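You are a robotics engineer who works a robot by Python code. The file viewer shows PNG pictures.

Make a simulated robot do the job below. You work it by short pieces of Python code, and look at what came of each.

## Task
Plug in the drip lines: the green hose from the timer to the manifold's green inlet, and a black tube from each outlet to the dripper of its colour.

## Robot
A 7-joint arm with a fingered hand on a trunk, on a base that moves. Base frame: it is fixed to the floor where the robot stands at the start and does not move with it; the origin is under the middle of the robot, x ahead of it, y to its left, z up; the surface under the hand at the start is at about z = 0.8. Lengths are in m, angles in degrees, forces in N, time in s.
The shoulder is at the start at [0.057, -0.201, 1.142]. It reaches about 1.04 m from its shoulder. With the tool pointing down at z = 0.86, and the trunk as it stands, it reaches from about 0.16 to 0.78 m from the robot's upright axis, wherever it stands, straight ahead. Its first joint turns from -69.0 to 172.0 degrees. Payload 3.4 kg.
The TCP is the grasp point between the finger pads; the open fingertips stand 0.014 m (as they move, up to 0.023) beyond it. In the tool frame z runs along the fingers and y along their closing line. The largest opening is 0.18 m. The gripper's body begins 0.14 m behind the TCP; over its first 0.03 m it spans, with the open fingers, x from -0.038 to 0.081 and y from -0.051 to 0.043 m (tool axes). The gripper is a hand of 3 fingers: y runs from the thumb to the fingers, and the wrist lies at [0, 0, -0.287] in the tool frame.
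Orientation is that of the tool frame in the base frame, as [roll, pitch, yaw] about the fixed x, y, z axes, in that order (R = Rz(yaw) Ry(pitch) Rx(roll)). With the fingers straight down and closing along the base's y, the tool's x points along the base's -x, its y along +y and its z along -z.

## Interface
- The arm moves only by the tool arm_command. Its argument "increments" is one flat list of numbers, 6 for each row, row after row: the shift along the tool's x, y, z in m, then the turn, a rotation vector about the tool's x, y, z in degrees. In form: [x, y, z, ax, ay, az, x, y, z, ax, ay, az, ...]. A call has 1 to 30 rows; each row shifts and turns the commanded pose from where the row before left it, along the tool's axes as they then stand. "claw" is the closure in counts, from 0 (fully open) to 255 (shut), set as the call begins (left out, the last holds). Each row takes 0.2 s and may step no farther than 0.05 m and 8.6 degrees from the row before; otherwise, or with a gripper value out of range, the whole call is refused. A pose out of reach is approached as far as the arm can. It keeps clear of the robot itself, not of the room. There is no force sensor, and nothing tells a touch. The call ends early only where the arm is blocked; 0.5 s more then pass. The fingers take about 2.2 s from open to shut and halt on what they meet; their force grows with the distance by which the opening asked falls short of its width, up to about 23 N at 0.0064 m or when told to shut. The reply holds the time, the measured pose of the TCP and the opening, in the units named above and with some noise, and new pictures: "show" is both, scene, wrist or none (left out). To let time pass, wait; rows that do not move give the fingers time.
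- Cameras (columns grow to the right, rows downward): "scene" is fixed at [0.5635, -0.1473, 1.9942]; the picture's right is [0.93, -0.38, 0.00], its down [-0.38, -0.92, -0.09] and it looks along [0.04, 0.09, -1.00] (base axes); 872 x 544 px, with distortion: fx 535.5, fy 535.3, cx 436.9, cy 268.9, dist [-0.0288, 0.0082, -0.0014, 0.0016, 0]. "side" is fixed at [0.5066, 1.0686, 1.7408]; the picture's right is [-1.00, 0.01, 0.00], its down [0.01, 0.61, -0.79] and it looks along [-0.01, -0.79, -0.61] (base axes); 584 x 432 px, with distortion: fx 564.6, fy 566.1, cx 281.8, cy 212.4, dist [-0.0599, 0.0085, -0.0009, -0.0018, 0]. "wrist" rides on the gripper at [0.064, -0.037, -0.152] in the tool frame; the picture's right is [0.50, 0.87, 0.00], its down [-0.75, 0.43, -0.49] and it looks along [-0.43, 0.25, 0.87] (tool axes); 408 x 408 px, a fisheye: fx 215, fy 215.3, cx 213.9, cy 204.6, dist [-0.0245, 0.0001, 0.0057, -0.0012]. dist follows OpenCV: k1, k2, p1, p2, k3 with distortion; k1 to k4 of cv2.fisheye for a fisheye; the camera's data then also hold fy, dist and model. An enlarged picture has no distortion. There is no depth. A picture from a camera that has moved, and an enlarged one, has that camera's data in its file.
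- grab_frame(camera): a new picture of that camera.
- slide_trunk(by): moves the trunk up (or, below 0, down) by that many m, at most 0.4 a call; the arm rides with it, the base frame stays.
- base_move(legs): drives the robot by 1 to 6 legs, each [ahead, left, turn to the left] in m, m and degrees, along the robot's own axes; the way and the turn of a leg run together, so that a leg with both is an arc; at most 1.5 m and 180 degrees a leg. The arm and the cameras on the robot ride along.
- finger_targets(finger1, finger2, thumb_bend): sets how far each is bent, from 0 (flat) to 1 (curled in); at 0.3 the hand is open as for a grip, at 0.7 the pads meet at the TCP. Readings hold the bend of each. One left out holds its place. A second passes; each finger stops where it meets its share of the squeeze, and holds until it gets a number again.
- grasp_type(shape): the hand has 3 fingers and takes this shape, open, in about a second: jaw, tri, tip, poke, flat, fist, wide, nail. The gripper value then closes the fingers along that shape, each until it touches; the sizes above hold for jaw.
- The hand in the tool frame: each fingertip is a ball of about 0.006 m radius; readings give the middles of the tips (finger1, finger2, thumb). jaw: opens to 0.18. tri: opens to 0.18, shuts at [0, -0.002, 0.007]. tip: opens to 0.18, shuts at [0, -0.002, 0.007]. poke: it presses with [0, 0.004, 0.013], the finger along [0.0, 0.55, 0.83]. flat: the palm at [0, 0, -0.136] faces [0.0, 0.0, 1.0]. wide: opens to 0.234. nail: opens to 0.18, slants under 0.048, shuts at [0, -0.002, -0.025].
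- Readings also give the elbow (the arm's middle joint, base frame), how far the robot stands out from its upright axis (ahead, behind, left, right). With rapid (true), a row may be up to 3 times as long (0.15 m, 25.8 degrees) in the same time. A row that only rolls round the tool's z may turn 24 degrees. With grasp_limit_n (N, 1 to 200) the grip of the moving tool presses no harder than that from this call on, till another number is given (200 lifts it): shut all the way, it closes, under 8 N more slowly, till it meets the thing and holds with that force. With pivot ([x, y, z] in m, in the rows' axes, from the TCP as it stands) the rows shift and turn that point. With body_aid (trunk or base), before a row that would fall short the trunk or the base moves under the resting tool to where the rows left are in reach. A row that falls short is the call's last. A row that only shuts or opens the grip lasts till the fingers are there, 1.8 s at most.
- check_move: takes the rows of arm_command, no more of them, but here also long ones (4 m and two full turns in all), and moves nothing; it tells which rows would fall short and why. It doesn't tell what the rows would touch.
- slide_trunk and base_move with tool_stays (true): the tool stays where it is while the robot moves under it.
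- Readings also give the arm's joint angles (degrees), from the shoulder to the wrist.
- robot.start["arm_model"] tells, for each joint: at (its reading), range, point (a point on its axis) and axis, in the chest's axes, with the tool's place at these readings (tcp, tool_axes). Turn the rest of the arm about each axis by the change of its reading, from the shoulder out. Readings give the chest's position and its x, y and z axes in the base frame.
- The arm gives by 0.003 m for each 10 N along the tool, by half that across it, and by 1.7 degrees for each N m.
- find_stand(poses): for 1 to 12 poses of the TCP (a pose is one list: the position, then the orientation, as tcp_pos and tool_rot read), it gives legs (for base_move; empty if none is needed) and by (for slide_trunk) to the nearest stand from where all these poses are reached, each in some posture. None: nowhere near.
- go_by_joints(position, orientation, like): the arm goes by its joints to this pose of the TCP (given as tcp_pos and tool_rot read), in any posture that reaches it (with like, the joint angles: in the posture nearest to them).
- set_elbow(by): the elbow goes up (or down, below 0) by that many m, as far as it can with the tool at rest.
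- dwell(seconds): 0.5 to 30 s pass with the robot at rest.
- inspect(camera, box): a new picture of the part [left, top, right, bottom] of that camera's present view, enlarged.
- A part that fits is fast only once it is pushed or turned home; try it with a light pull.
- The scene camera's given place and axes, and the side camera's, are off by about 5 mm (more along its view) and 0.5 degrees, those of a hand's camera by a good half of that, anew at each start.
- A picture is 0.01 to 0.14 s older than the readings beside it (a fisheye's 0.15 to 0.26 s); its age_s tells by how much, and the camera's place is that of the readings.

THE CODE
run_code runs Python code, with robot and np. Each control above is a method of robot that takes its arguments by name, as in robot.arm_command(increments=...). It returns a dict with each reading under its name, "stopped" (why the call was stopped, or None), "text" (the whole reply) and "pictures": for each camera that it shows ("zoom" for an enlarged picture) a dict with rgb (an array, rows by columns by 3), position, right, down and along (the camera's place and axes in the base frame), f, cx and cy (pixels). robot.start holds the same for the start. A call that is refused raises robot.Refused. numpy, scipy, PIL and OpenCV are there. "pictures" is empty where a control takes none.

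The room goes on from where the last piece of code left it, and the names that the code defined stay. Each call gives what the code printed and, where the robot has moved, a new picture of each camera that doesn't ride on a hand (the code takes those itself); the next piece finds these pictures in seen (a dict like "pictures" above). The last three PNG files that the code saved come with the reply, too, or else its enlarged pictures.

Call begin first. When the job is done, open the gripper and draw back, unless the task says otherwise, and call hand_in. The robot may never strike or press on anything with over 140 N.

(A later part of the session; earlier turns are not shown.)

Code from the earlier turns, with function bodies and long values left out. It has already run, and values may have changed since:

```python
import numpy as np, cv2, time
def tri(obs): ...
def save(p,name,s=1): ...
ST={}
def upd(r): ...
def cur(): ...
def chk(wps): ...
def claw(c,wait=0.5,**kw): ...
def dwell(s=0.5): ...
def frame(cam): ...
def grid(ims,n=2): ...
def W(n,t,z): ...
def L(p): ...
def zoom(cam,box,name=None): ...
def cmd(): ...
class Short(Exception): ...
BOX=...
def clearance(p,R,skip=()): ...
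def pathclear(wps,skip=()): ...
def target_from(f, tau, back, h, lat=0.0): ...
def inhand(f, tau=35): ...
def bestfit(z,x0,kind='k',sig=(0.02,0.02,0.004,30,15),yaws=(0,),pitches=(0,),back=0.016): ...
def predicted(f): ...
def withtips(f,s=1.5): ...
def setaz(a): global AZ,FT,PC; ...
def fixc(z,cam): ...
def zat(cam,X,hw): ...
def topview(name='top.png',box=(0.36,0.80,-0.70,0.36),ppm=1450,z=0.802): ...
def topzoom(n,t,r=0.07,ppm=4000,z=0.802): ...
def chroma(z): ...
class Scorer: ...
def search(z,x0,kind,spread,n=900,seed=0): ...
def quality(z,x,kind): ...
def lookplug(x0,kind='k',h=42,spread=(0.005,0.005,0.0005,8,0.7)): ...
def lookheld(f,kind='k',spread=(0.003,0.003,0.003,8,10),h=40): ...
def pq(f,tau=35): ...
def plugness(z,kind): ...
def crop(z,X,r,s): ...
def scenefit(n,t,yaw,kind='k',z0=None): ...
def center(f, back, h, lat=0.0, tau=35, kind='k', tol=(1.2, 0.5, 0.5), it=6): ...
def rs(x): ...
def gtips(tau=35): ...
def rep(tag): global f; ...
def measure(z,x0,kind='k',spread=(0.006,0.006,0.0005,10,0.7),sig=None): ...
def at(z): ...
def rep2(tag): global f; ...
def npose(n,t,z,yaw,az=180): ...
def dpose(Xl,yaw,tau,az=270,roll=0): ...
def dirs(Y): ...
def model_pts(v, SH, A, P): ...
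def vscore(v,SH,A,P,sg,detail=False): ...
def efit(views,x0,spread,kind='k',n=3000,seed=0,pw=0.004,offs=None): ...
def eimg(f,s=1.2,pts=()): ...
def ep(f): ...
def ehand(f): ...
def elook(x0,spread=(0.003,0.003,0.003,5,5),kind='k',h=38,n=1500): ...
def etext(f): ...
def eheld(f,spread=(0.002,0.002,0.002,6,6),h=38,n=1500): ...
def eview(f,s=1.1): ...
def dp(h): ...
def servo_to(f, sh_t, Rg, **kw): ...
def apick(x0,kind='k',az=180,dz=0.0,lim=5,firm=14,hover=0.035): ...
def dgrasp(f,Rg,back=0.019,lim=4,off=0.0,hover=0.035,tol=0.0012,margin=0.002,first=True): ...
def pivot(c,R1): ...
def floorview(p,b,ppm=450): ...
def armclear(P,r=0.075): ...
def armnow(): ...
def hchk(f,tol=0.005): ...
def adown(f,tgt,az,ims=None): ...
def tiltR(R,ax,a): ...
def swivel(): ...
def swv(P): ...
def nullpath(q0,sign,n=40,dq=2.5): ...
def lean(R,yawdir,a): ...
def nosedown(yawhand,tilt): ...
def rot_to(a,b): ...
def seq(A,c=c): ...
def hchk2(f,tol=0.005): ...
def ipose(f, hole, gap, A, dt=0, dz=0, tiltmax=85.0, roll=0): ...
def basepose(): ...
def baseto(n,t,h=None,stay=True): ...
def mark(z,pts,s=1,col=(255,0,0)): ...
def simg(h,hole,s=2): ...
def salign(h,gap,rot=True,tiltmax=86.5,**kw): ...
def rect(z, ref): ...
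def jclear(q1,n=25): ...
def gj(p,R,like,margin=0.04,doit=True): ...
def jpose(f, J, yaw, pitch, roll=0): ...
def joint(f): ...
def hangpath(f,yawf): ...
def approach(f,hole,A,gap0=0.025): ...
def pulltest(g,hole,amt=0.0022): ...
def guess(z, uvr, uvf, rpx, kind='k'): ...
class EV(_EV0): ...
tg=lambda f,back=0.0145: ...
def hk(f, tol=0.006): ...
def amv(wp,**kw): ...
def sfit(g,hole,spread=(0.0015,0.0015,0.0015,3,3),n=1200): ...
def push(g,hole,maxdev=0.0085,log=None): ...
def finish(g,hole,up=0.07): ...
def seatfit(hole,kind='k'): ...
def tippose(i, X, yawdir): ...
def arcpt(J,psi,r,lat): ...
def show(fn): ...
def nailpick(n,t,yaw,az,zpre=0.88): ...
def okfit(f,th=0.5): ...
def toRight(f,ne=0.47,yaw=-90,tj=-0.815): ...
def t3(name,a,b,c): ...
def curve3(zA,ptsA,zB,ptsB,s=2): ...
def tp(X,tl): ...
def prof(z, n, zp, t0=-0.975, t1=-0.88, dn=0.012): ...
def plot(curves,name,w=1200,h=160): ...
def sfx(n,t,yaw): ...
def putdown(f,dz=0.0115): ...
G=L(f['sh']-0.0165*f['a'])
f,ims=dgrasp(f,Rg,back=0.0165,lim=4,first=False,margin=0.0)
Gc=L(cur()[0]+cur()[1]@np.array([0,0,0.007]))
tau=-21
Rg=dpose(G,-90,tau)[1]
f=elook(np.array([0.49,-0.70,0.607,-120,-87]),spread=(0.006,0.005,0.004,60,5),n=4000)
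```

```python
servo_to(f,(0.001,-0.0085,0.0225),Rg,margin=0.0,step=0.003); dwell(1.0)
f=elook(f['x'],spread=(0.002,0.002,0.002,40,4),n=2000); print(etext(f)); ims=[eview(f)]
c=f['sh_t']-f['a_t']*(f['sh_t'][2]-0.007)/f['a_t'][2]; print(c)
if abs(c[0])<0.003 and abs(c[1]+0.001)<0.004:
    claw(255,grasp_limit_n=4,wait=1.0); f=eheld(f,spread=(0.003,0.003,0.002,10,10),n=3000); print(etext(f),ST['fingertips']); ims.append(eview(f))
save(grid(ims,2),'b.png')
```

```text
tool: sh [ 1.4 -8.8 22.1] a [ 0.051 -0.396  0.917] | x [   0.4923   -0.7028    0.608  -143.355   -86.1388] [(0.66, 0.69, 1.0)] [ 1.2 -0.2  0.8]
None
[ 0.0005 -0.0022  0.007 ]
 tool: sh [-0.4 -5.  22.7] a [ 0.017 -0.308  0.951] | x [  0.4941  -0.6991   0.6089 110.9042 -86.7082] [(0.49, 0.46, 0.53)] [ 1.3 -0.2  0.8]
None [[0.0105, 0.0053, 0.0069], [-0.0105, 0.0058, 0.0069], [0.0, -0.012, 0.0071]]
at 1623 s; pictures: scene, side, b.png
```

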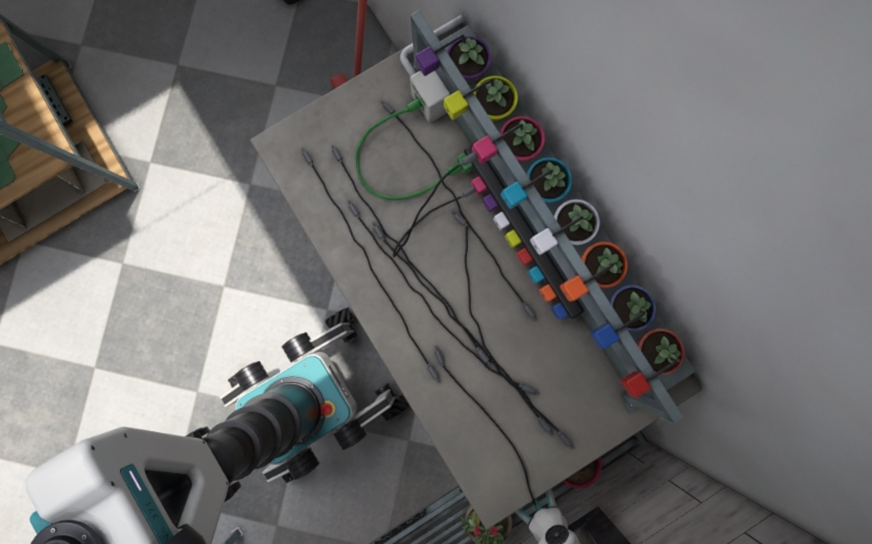

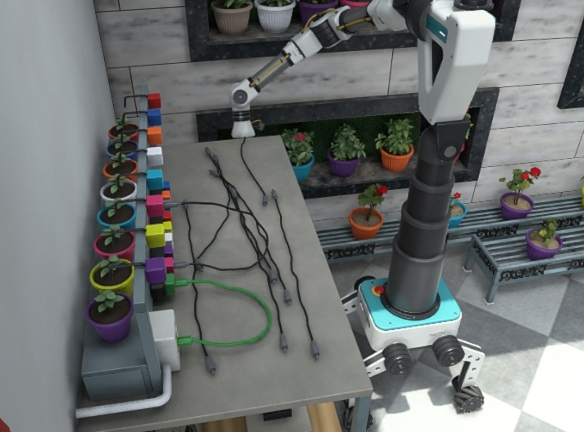

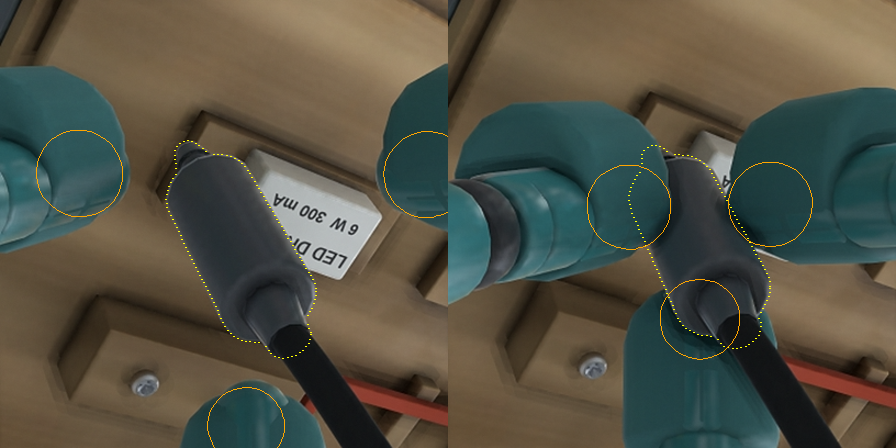

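```python
ims=[]
claw(255,grasp_limit_n=8); f=eheld(f); print(etext(f),ST['fingertips']); ims.append(eview(f))
claw(255,grasp_limit_n=11); f=eheld(f); print(etext(f),ST['fingertips']); ims.append(eview(f))
save(grid(ims,2),'b.png')
```

```text
tool: sh [-0.6 -3.7 22.1] a [ 0.027 -0.278  0.96 ] | x [  0.4943  -0.6981   0.6098 109.8613 -84.8316] [(0.49, 0.43, 0.49)] [ 1.3 -0.2  0.8]
None [[0.0092, 0.0053, 0.0072], [-0.0105, 0.0058, 0.0069], [-0.0001, -0.0102, 0.0058]]
 tool: sh [-0.6 -3.3 22.5] a [ 0.025 -0.264  0.964] | x [  0.4943  -0.6976   0.6096 106.0964 -84.014 ] [(0.49, 0.42, 0.53)] [ 1.3 -0.2  0.8]
None [[0.0092, 0.0053, 0.0072], [-0.0105, 0.0058, 0.0069], [-0.0001, -0.0102, 0.0058]]
at 1625 s; pictures: scene, side, b.png
```

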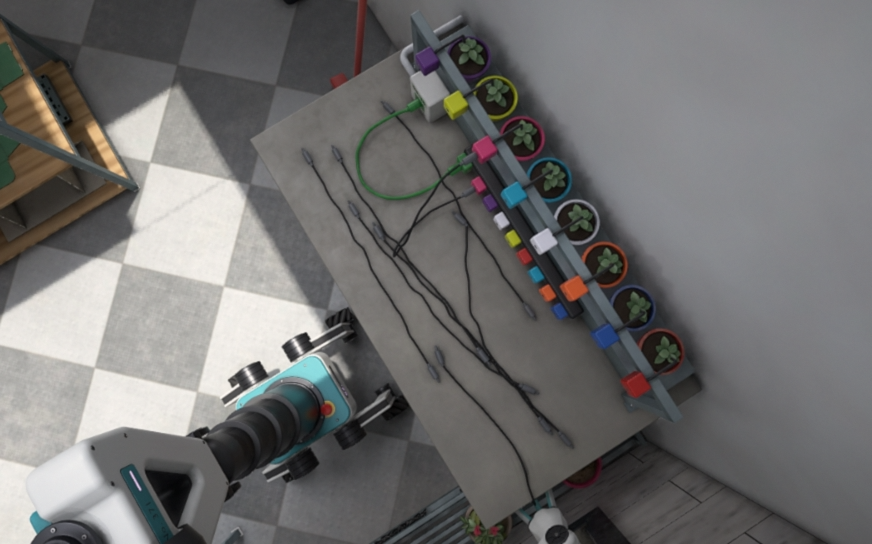

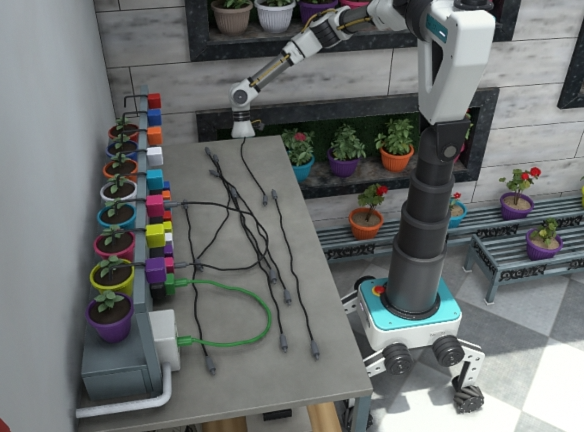

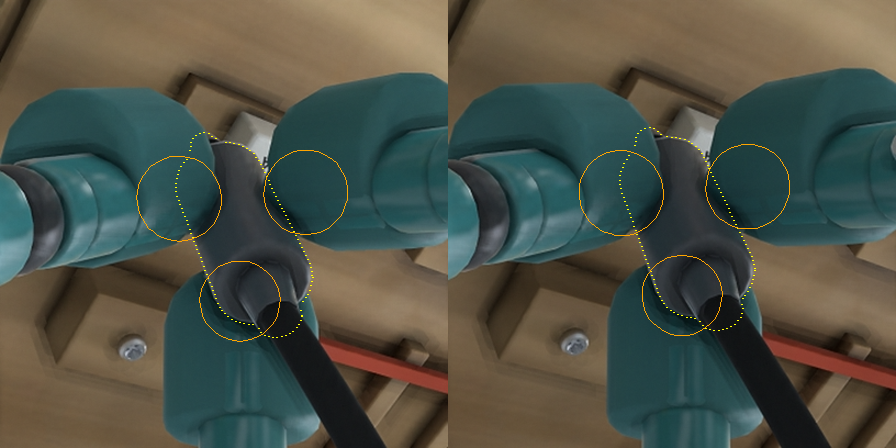

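```python
def pathk(f,wps,step=0.025,**kw):
    for wp in wps:
        amv(wp,step=step,**kw); hk(f)
def D(n,t,z,yaw,tau): return dpose(np.array([n,t,z]),yaw,tau)
pathk(f,[D(0.495,-0.75,0.67,-90,-12)],step=0.012,margin=0.002)
pathk(f,[D(0.495,-0.76,0.85,-90,0),D(0.49,-0.60,1.02,-85,20)],step=0.02,margin=0.004)
baseto(-0.10,-0.20,0)
pathk(f,[D(0.47,-0.45,1.20,-75,35),D(0.45,-0.38,1.34,-65,45)]); print(armnow())
save(zoom('side',(130,0,410,207)),'s.png',1.6)
```

```text
tri 56.9 sh [-0.4 -4.2 22.5] a [ 0.03 -0.27  0.96] (0.43, 0.49, 0.48) [-0.3 -0.9 -0.7]
   tri 54.4 sh [-0.1 -3.8 21.7] a [ 0.03 -0.26  0.96] (0.49, 0.51, 0.48) [-1.2 -1.   0.4]
   tri 53.0 sh [-0.6 -2.9 22.5] a [ 0.04 -0.23  0.97] (0.5, 0.47, 0.47) [-0.2  0.2 -0.5]
 base [-0.099 -0.199 -0.013] None tool moved [0.0005 0.0032 0.0002]
   tri 55.6 sh [-0.8 -3.1 22.6] a [ 0.   -0.22  0.98] (0.45, 0.54, 0.57) [-0.4 -1.2  1.1]
   tri 55.6 sh [ 0.4 -4.9 22.2] a [ 0.04 -0.29  0.96] (0.43, 0.59, 0.52) [-0.  -0.4 -0. ]
((0.418, 'rwall', 'upper'), array([-0.077, -0.404,  1.294]), array([ 0.152, -0.495,  1.591]), [145.5, 17.7, -118.4, 106.7, 106.8, -105.4, -46.8])
at 1643 s; pictures: scene, side, s.png
```

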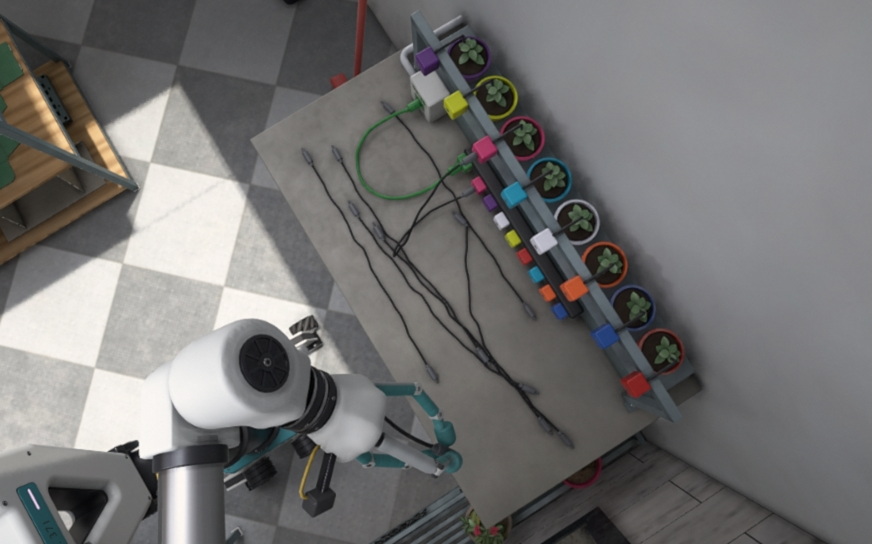

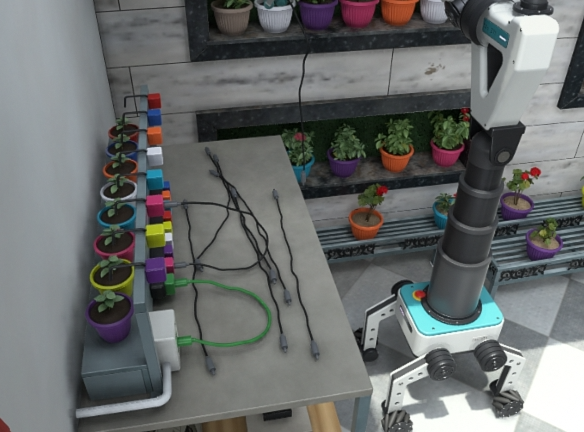

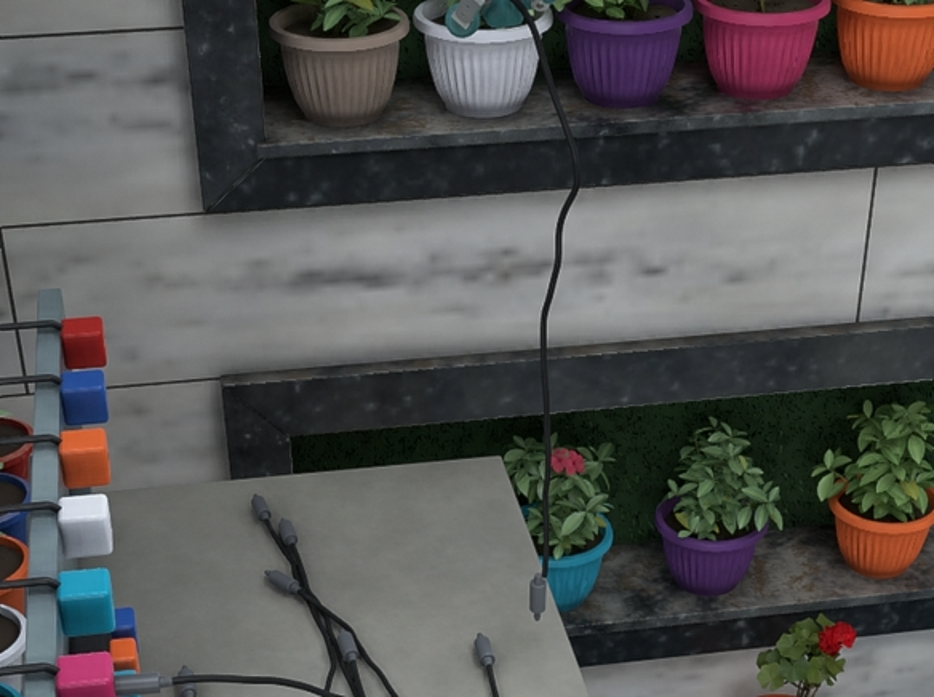

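```python
pathk(f,[D(0.39,-0.38,1.33,-55,50),D(0.39,-0.38,1.15,-55,50)]); print(armnow())
baseto(-0.10,0.08,0,stay=False); print(L(cur()[0])); dwell(1.0); hk(f); print(armnow())
wps=[D(0.47,-0.13,1.06,-35,62),D(0.57,-0.17,0.97,-15,70),D(0.64,-0.17,0.88,-3,74)]
print(chk(wps),pathclear(wps))
```

```text
tri 57.2 sh [ 0.3 -4.9 22.4] a [ 0.03 -0.28  0.96] (0.43, 0.58, 0.48) [ 0.6 -1.2 -0.8]
   tri 57.9 sh [-1.5 -2.8 23.1] a [-0.03 -0.19  0.98] (0.48, 0.58, 0.49) [-0.8 -0.1 -0.8]
((0.418, 'rwall', 'upper'), array([-0.077, -0.404,  1.294]), array([ 0.2  , -0.495,  1.547]), [136.1, 17.3, -126.1, 137.3, 90.9, -95.0, -20.3])
 base [-0.099  0.084  0.087] None tool moved [-0.0025  0.2777 -0.0011]
[ 0.3835 -0.0981  1.1525]
   tri 55.8 sh [-0.4 -4.2 21.9] a [ 0.06 -0.27  0.96] (0.35, 0.75, 0.45) [1.1 4.1 0.2]
((0.482, 'table', 'fore'), array([-0.078, -0.126,  1.293]), array([ 0.201, -0.211,  1.546]), [135.9, 16.2, -125.5, 136.7, 91.7, -95.3, -20.1])
every row is in reach
fingertips at the last pose, as now bent (base frame): [[0.661, -0.068, 0.877], [0.657, -0.05, 0.876], [0.664, -0.059, 0.892]] (0.0633, 'table', (-0.018, 0.01, 0.004))
at 1657 s; pictures: scene, side, 3134_zoom.png, 3138_zoom.png, 3142_zoom.png
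```

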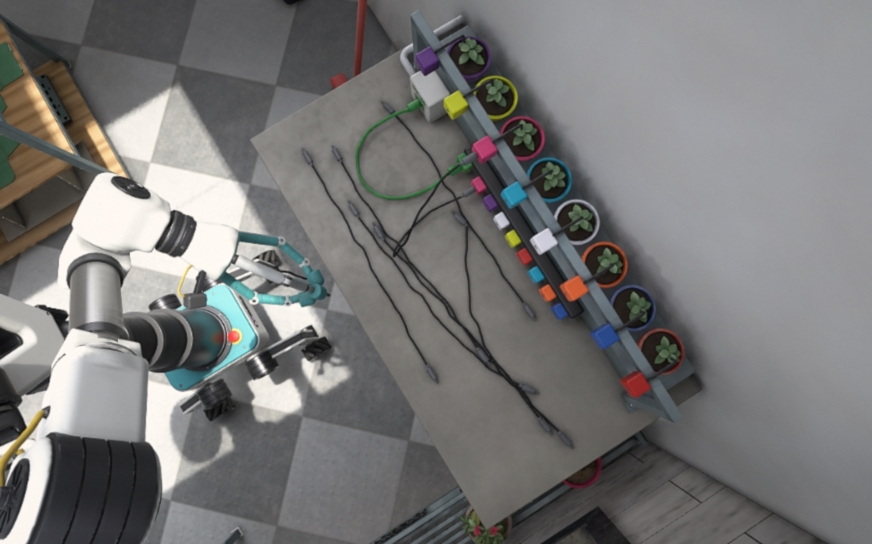

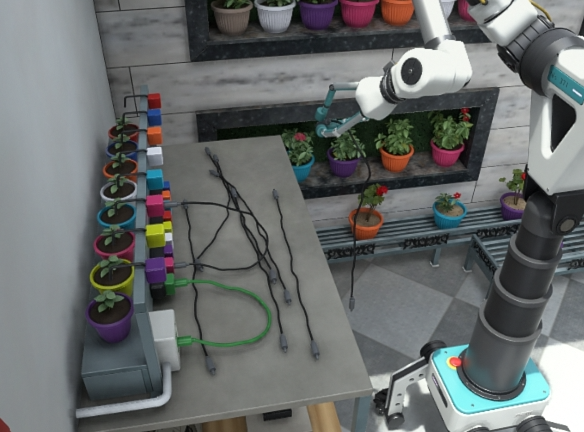

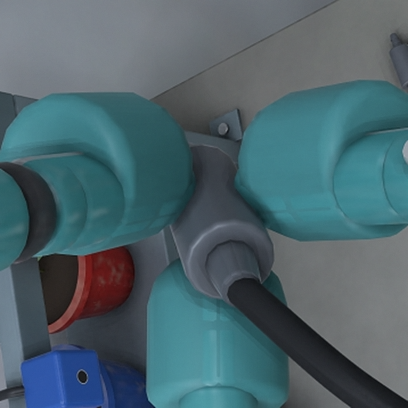

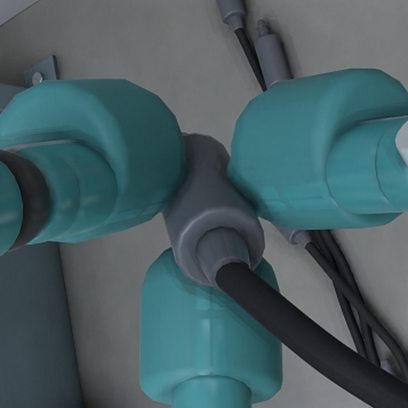

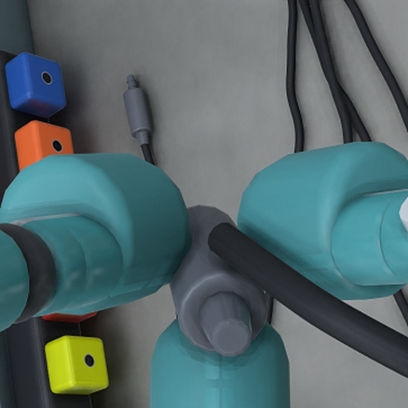

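```python
pathk(f,wps,step=0.02); dwell(); print(armnow())
f=eheld(f); print(etext(f))
hole='Mpurple'
wp=ipose(f,hole,0.045,270); print(L(wp[0]), clearance(*wp), clearance(*ipose(f,hole,-0.012,270)))
amv(wp,step=0.012); dwell(); hk(f); print(armnow())
save(zoom('side',(130,150,370,328)),'s.png',1.6); save(frame('wrist'),'w.png',2)
```

```text
tri 56.3 sh [-0.4 -4.2 23. ] a [-0.   -0.15  0.99] (0.48, 0.65, 0.48) [1.3 0.9 1.5]
   tri 56.2 sh [-1.  -3.7 22.5] a [ 0.03 -0.15  0.99] (0.48, 0.59, 0.45) [ 0.2 -0.1 -0.9]
   tri 53.7 sh [-0.5 -4.8 23.1] a [ 0.04 -0.26  0.97] (0.44, 0.55, 0.51) [ 0.3 -2.6 -1. ]
((0.093, 'table', 'fore'), array([-0.076, -0.124,  1.293]), array([ 0.18 , -0.387,  1.175]), [69.8, 47.0, -121.5, 90.3, -31.6, -57.1, -46.4])
 tool: sh [-0.8 -1.2 23.1] a [ 0.019 -0.14   0.99 ] | x [ 0.6568 -0.1707  0.8756 -3.8715 -8.0089] [(0.52, 0.52, 0.48)] [ 0.5 -2.4 -0.8]
None
[ 0.6667 -0.0909  0.8445] (0.0194, 'table', (0.0, 0.0, -0.16)) (0.0033, 'manifold', (0.0, -0.021, 0.004))
   tri 52.2 sh [-0.7 -0.9 22.6] a [ 0.04 -0.13  0.99] (0.51, 0.54, 0.48) [1.  1.  0.8]
((0.017, 'table', 'fore'), array([-0.077, -0.125,  1.294]), array([ 0.211, -0.313,  1.119]), [62.4, 33.3, -119.3, 72.2, -41.3, -59.1, -37.5])
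at 1677 s; pictures: scene, side, s.png, w.png
```

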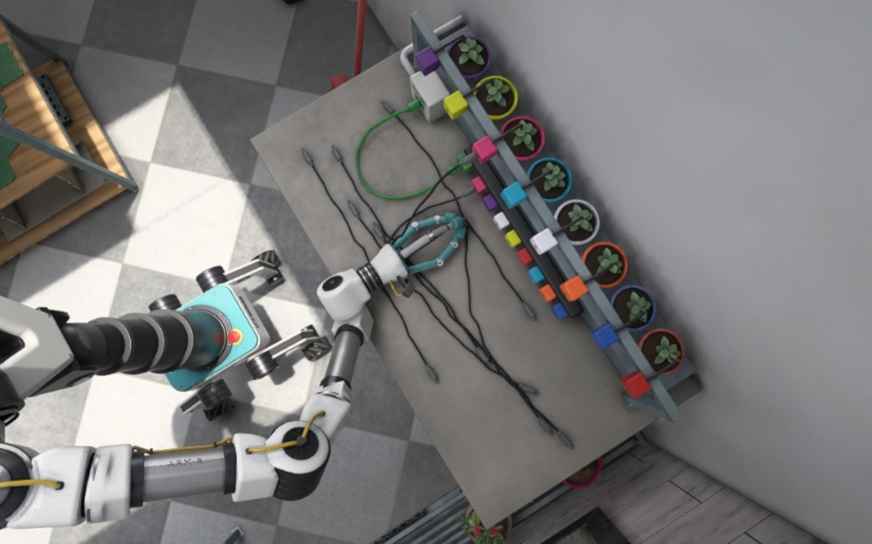

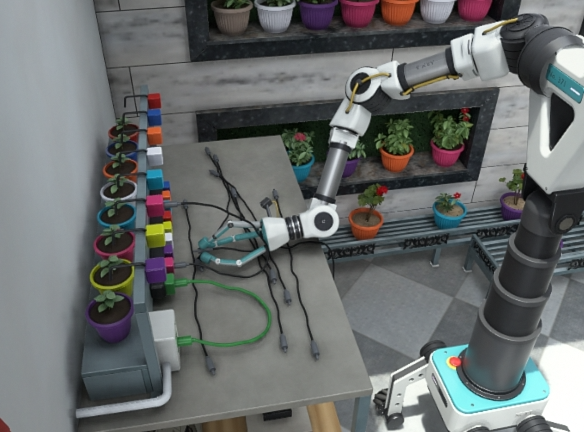

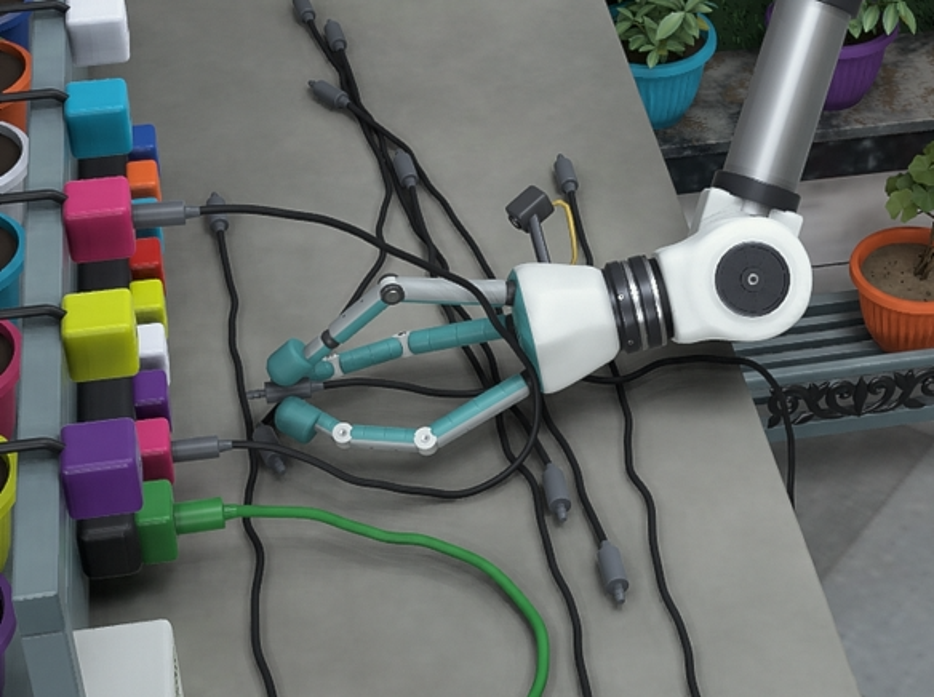

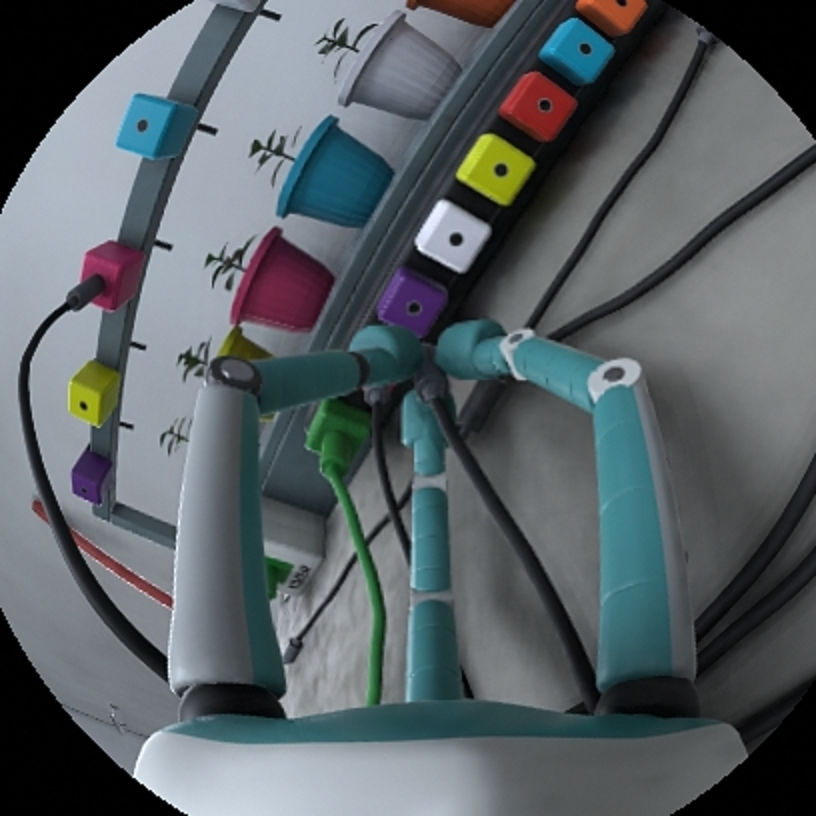

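```python
g=approach(f,hole,270)
salign(g,0.012,tiltmax=84.5); dwell(); g=sfit(g,hole); print(armnow()[0])
save(grid(simg(g,hole)),'a.png')
```

```text
tip [-27.    1.   -1.8] sh [-38.6   1.   -1.8] ang [-0.4  0. ] tool [-1.4  3.3 22.1] [(0.54, 0.74, 0.64), (0.39, 0.48, 0.57)] dev [-0.4  1.4  0.6]
  tip [-11.2  -1.3   1. ] sh [-22.7  -1.6   0.7] ang [1.6 1.4] tool [-2.2  2.9 21.4] [(0.56, 0.69, 0.63), (0.35, 0.5, 0.54)] dev [ 1.1 -0.8  0.7]
(0.019, 'table', 'fore')
at 1687 s; pictures: scene, side, a.png
```

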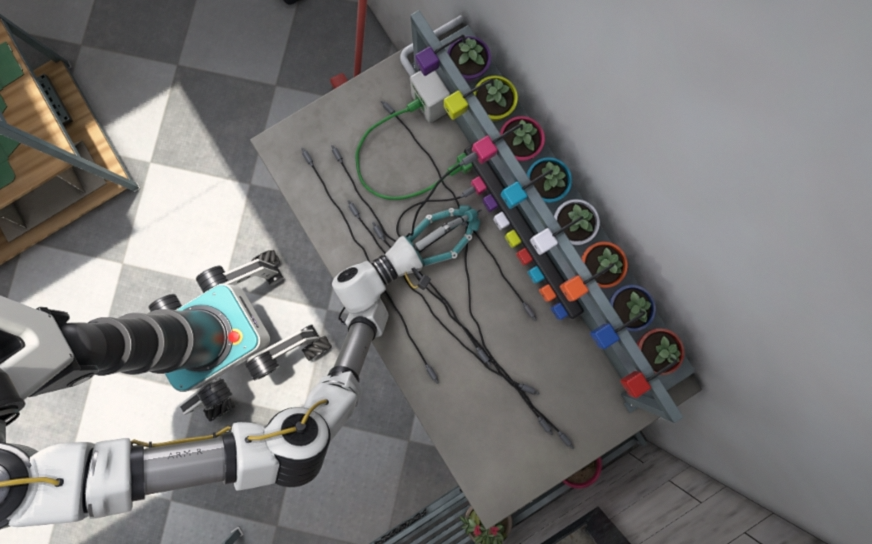

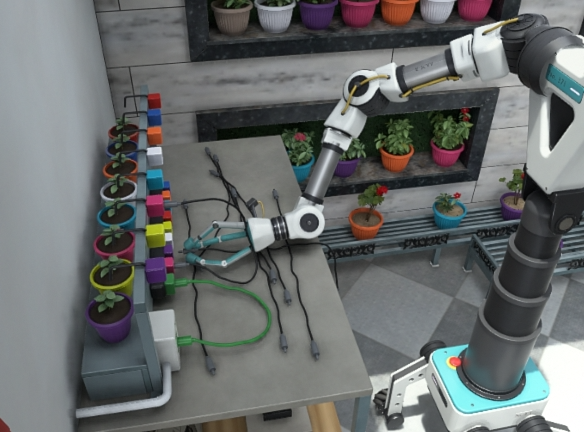

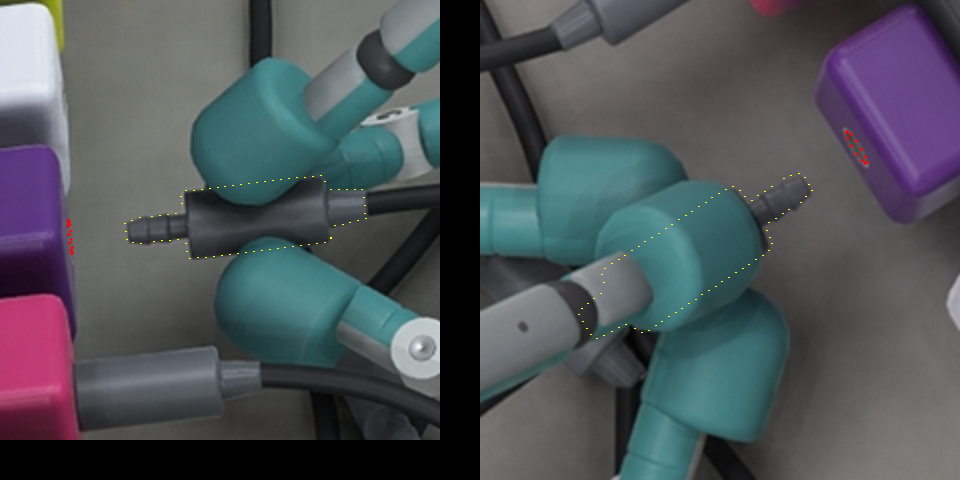

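```python
log=[]; g=push(g,hole,log=log)
save(grid(simg(g,hole)),'a.png')
print(g['she'])
if g['she'][0]>-0.0005:
    g=finish(g,hole); seatfit(hole); seatfit('Mpink'); seatfit('Dpink')
save(zoom('side',(130,150,370,328)),'s.png',1.6)
```

```text
tip [-2.5 -0.2 -1. ] sh [-14.1  -0.1  -0.9] ang [-0.2 -0.5] tool [-1.2  2.4 21.9] [(0.56, 0.67, 0.65), (0.36, 0.49, 0.5)] dev [ 1.   0.4 -0.3]
  tip [-1.8  0.2 -0.7] sh [-13.4   0.2  -0.3] ang [ 0. -2.] tool [-1.1  2.1 21.9] [(0.55, 0.69, 0.64), (0.36, 0.48, 0.5)] dev [ 1.   0.6 -1. ]
  tip [ 1.8 -0.4  0.1] sh [-9.7 -0.4  0.7] ang [-0.1 -3. ] tool [-0.9  3.2 20.6] [(0.54, 0.67, 0.64), (0.33, 0.49, 0.48)] dev [0.4 0.4 0.2]
  tip [ 3.6 -0.3  0.1] sh [-8.  -0.3  0.7] ang [-0.  -2.5] tool [-1.   2.3 20.8] [(0.47, 0.64, 0.62), (0.34, 0.48, 0.48)] dev [-1.2  0.4 -0.7]
  tip [ 6.5 -0.1  0.8] sh [-5.1  0.1  1. ] ang [-1.  -1.4] tool [-0.4  1.7 21.9] [(0.47, 0.61, 0.64), (0.33, 0.48, 0.49)] dev [-2.5  1.4 -0.8]
  tip [ 7.6 -0.5  0.6] sh [-4.  -0.3  0.7] ang [-1.  -0.7] tool [-1.2  2.8 20.5] [(0.45, 0.63, 0.64), (0.31, 0.48, 0.48)] dev [-2.9  0.3 -0.1]
  tip [ 8.9 -0.3  0.3] sh [-2.7 -0.1  0.3] ang [-1.   0.1] tool [-1.3  2.9 22.3] [(0.44, 0.6, 0.64), (0.29, 0.48, 0.51)] dev [-6.3  0.2 -0.1]
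  tip [12.8 -0.6  0.9] sh [ 1.2 -0.4  0.7] ang [-1.2  0.8] tool [-0.3  2.  22.5] [(0.48, 0.57, 0.64), (0.28, 0.49, 0.51)] dev [-5.7  0.9 -0.6]
[ 0.0012 -0.0004  0.0007]
  tip [12.9 -0.5  1.1] sh [ 1.3 -0.3  1. ] ang [-1.   0.6] tool [-1.3  1.8 22.2] [(0.5, 0.58, 0.67), (0.3, 0.48, 0.58)] dev [ 1.9  0.  -0.6]
seat Mpurple [ 1.1 -0.5  0.8] [-0.3  1. ] [(0.61, 0.77, 1.0), (0.5, 0.91, 1.0)]
seat Mpink [ 1.  -0.5  0.4] [-0.3  1.5] [(0.55, 0.78, 1.0), (0.53, 0.83, 1.0)]
seat Dpink [ 0.5 -0.1  0.6] [-0.3  0.6] [(0.47, 0.84, 0.84), (0.55, 0.85, 1.0)]
at 1715 s; pictures: scene, side, a.png, s.png
```

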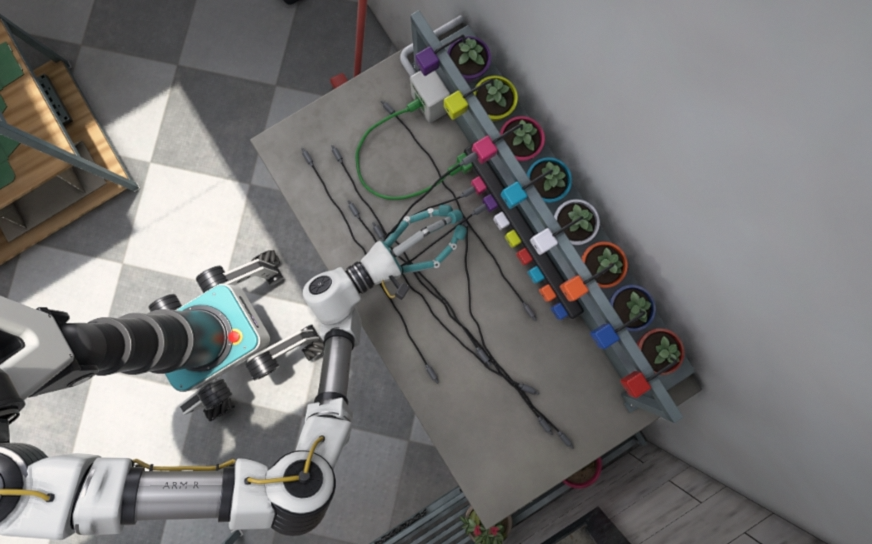

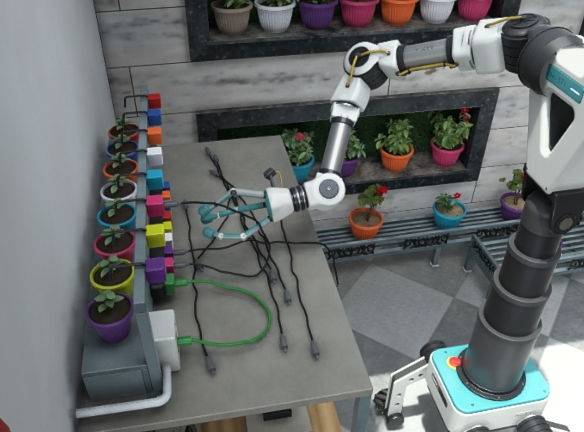

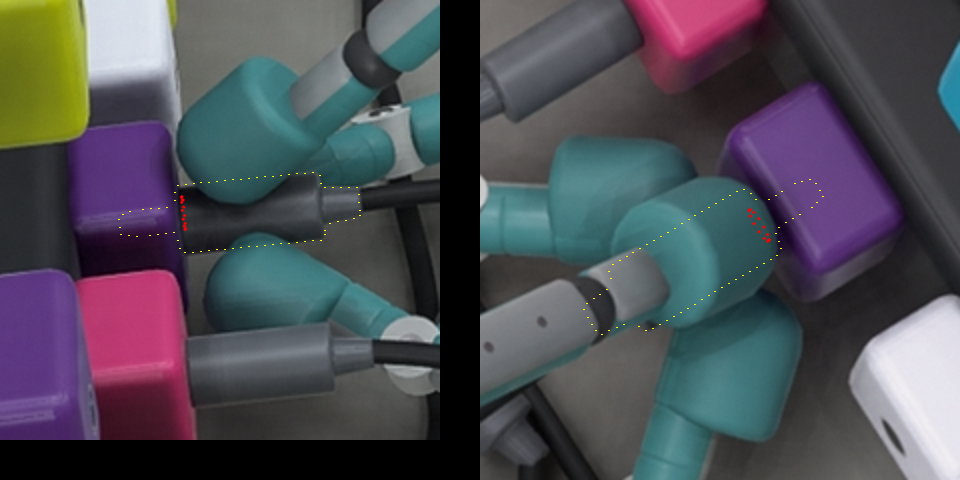

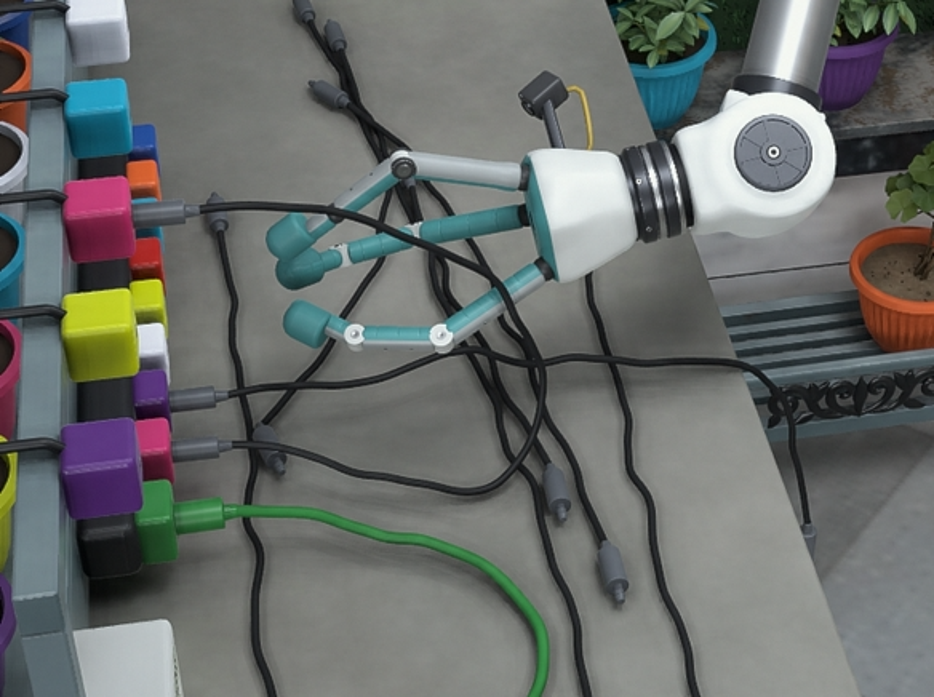

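```python
p,R=cmd(); c=L(p)
amv((W(c[0]-0.01,c[1]-0.09,c[2]+0.01),R),step=0.02)
for wp in (D(0.56,-0.26,1.04,-30,62),D(0.42,-0.30,1.02,-80,28),D(0.30,-0.24,0.95,-150,0)): amv(wp)
print(armnow())
baseto(-0.19,0.0,0); claw(195,wait=0,grasp_limit_n=200)
amv(D(0.25,-0.30,0.92,-180,0)); dwell(); print(armnow())
zs=zat('side',W(0.34,-0.15,0.69),45); save(zs,'s1.png',1.3)
zc=zat('scene',W(0.34,-0.15,0.69),45); save(zc,'s2.png',1)
```

```text
((0.383, 'table', 'fore'), array([-0.078, -0.126,  1.292]), array([ 0.034, -0.495,  1.269]), [79.7, 77.4, -86.9, 137.3, 82.2, -86.8, 29.9])
 base [-0.187 -0.003 -0.313] None tool moved [ 0.0011 -0.0009 -0.0006]
((0.352, 'rwall', 'fore'), array([-0.165, -0.21 ,  1.295]), array([-0.01 , -0.561,  1.252]), [75.5, 70.0, -86.8, 130.6, 78.5, -85.0, 60.8])
at 1732 s; pictures: scene, side, s1.png, s2.png
```

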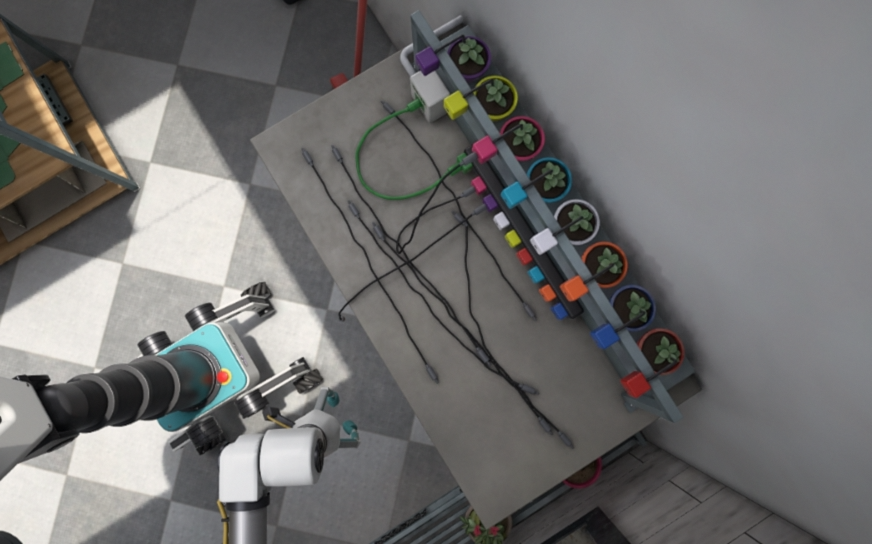

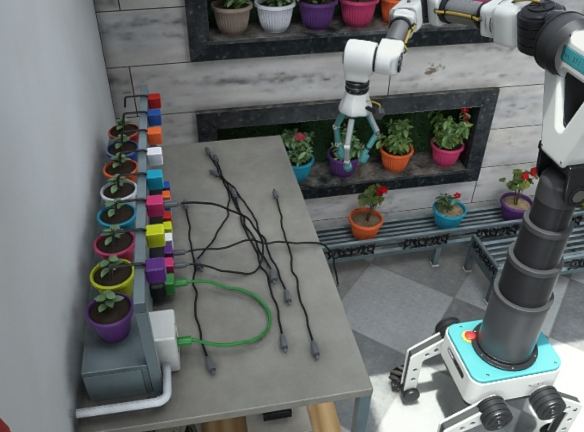

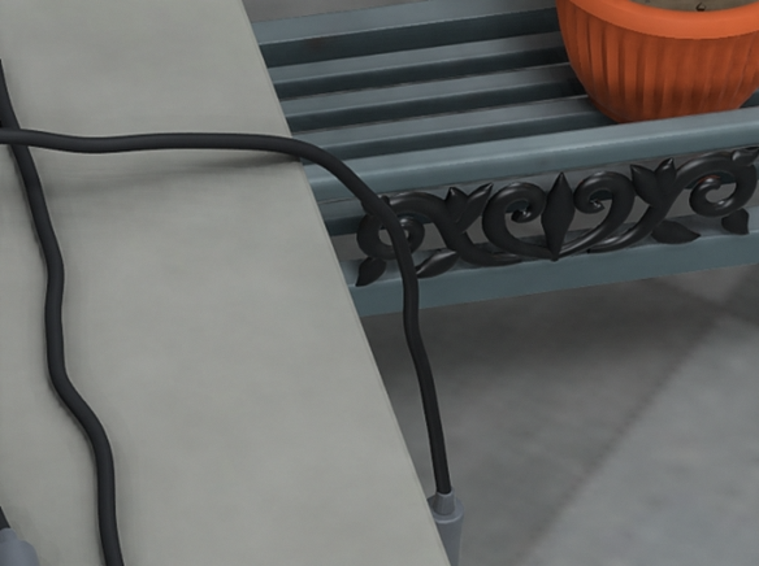

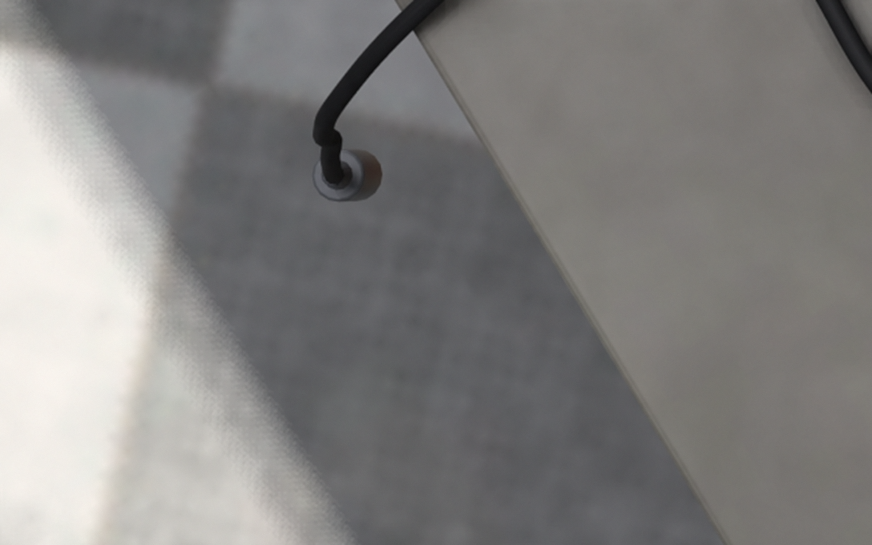

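```python
rr=tri([(zs,(447/1.3,508/1.3)),(zc,(338,175))]); Pr=L(rr[0]); print(Pr,rr[1])
tp=[]
for a,b in (((300,148),(412,16)),((350,180),(360,70)),((392,222),(330,112)),((411,285),(324,135))):
    X,r=tri([(zs,np.array(a)/1.3),(zc,b)]); tp.append(L(X)); print(L(X),r)
G=Pr+np.array([0,0,-0.0125])
dense=np.concatenate([np.linspace(tp[i],tp[i+1],10) for i in range(3)])
def tubeclear(G,yaw,tau,pts):
    p,R=dpose(G,yaw,tau); q=np.array([R.T@(W(*x)-p) for x in pts])
    dr=np.maximum(np.hypot(q[:,0],q[:,1])-0.045,0); dz=np.maximum(q[:,2]+0.133,0)
    return np.hypot(dr,dz).min()-0.003
print([(tau,round(tubeclear(G,-175,tau,dense),4)) for tau in (0,-5,-10,-13,-16,-20)])
```

```text
[ 0.3184 -0.1133  0.6294] [0.0005 0.0005]
[ 0.3775 -0.1067  0.7994] [0.0008 0.0008]
[ 0.3593 -0.1092  0.7817] [0.0001 0.0001]
[ 0.3446 -0.1116  0.76  ] [0.0004 0.0004]
[ 0.3364 -0.1127  0.7314] [0.0002 0.0002]
[(0, np.float64(-0.003)), (-5, np.float64(-0.003)), (-10, np.float64(0.0038)), (-13, np.float64(0.0113)), (-16, np.float64(0.0189)), (-20, np.float64(0.0287))]
at 1732 s; pictures: none, as the robot has not moved
```

```python
def tipc(f): return f['sh_t']-f['a_t']*(f['sh_t'][2]-0.007)/f['a_t'][2]
def vfit(x,sp=(0.003,0.003,0.004),n=2500,ang=6):
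    # fit with the axis parametrised about its last direction; near vertical yaw is free
    best=None
    for yaw in ((x[3],) if x[4]>-75 else (x[3],x[3]+120,x[3]-120)):
        xx=np.array(x,float); xx[3]=yaw
        if yaw!=x[3]: xx[4]=-87
        ff=elook(xx,spread=(*sp,40 if x[4]<-65 else 8,ang),n=n)
        if best is None or ff['score']>best['score']: best=ff
        if best['q'][0][0]>0.6: break
    return best
def hanggrasp(G,yaw,tau,x0,back=0.0155,out=0.05):
    o=np.array([np.cos(np.radians(yaw)),np.sin(np.radians(yaw)),0])
    Rg=dpose(G,yaw,tau)[1]; ims=[]
    if ST['shape']!='jaw': upd(robot.grasp_type(shape='jaw'))
    claw(195,wait=0,grasp_limit_n=200)
    if L(cur()[0])[2]>0.83:
        amv(dpose(np.r_[(G+o*(out+0.02))[:2],0.85],yaw,tau))
    amv(dpose(G+o*out+np.array([0,0,0.03]),yaw,tau),step=0.03,margin=0.004); dwell()
    f=vfit(x0,(0.004,0.004,0.005),3500); print(etext(f)); ims.append(eview(f)); save(grid(ims),'hg.png'); okfit(f,0.5)
    def tgt(f,z):
        a=f['a_t']; k=(z-0.007)/a[2]
        return np.array([0.0005+a[0]*k,-0.002+a[1]*k,z])
    t1=tgt(f,0.007+back*f['a_t'][2]); 
    servo_to(f,t1+np.array([0,0,0.022]),Rg,margin=0.002,step=0.012); dwell()
    f=vfit(f['x']); print(etext(f)); okfit(f,0.5); x1=f['x'].copy()
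    for k in range(3):
        t1=tgt(f,0.007+back*f['a_t'][2])
        servo_to(f,t1,Rg,margin=0.0,step=0.008); dwell(0.7)
        f=vfit(f['x'],(0.002,0.002,0.003),2000,4); print(etext(f)); c=tipc(f); okfit(f,0.5)
        if np.linalg.norm((f['x']-x1)[:2])>0.007:
            ims.append(eview(f)); save(grid(ims),'hg.png'); raise Short('plug drifts')
        if abs(c[0]-0.0005)<0.002 and abs(c[1]+0.002)<0.003 and abs(f['sh_t'][2]-t1[2])<0.0022: break
    else:
        ims.append(eview(f)); save(grid(ims),'hg.png'); raise Short('not centred')
    ims.append(eview(f))
    claw(255,grasp_limit_n=4,wait=0.8); f=eheld(f,spread=(0.003,0.003,0.002,10,10),n=2500); print(etext(f),ST['fingertips'])
    ft_=np.array(ST['fingertips']); per=sum(np.linalg.norm(ft_[i]-ft_[i-1]) for i in range(3))
    if per<0.052:
        ims.append(eview(f)); save(grid(ims,3),'hg.png'); raise Short('missed %.4f'%per)
    claw(255,grasp_limit_n=8); claw(255,grasp_limit_n=11); f=eheld(f); print(etext(f),ST['fingertips']); ims.append(eview(f))
    save(grid(ims,3),'hg.png')
    return f
f=hanggrasp(G,-176,-12,np.r_[Pr[0]+0.002,Pr[1],Pr[2]-0.029,-60,-85])
```

```text
tool: sh [-0.5 41.1 57.3] a [-0.009 -0.202  0.979] | x [  0.3202  -0.1136   0.6029 -44.0319 -89.4445] [(0.74, 0.9, 0.91)] [ 1.6 -0.1 -1.1]
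None
 tool: sh [ 0.8 -4.5 45.2] a [-0.004 -0.208  0.978] | x [  0.322   -0.1116   0.6033 -44.4794 -89.7972] [(0.69, 0.84, 1.0)] [ 1.4 -0.8 -1. ]
None
 tool: sh [ 0.7 -4.8 21.7] a [-0.009 -0.204  0.979] | x [  0.3206  -0.1135   0.604  -61.574  -89.526 ] [(0.71, 0.78, 1.0)] [ 0.8 -1.2 -0.4]
None
 tool: sh [-8.9  9.  20.6] a [-0.245  0.145  0.959] | x [  0.3346  -0.1222   0.608  -31.614  -65.2404] [(0.43, 0.93, 0.76)] [ 0.8 -1.3 -0.3]
None [[0.0108, 0.0065, 0.0068], [-0.0087, 0.0051, 0.0075], [-0.0001, -0.0123, 0.0068]]
 tool: sh [-8.8 10.  22.7] a [-0.239  0.175  0.955] | x [  0.336   -0.1219   0.606  -28.9246 -63.952 ] [(0.44, 0.96, 0.78)] [ 0.8 -1.3 -0.3]
None [[0.0108, 0.0065, 0.0068], [-0.0079, 0.0045, 0.0066], [-0.0004, -0.0108, 0.006]]
at 1747 s; pictures: scene, side, hg.png
```

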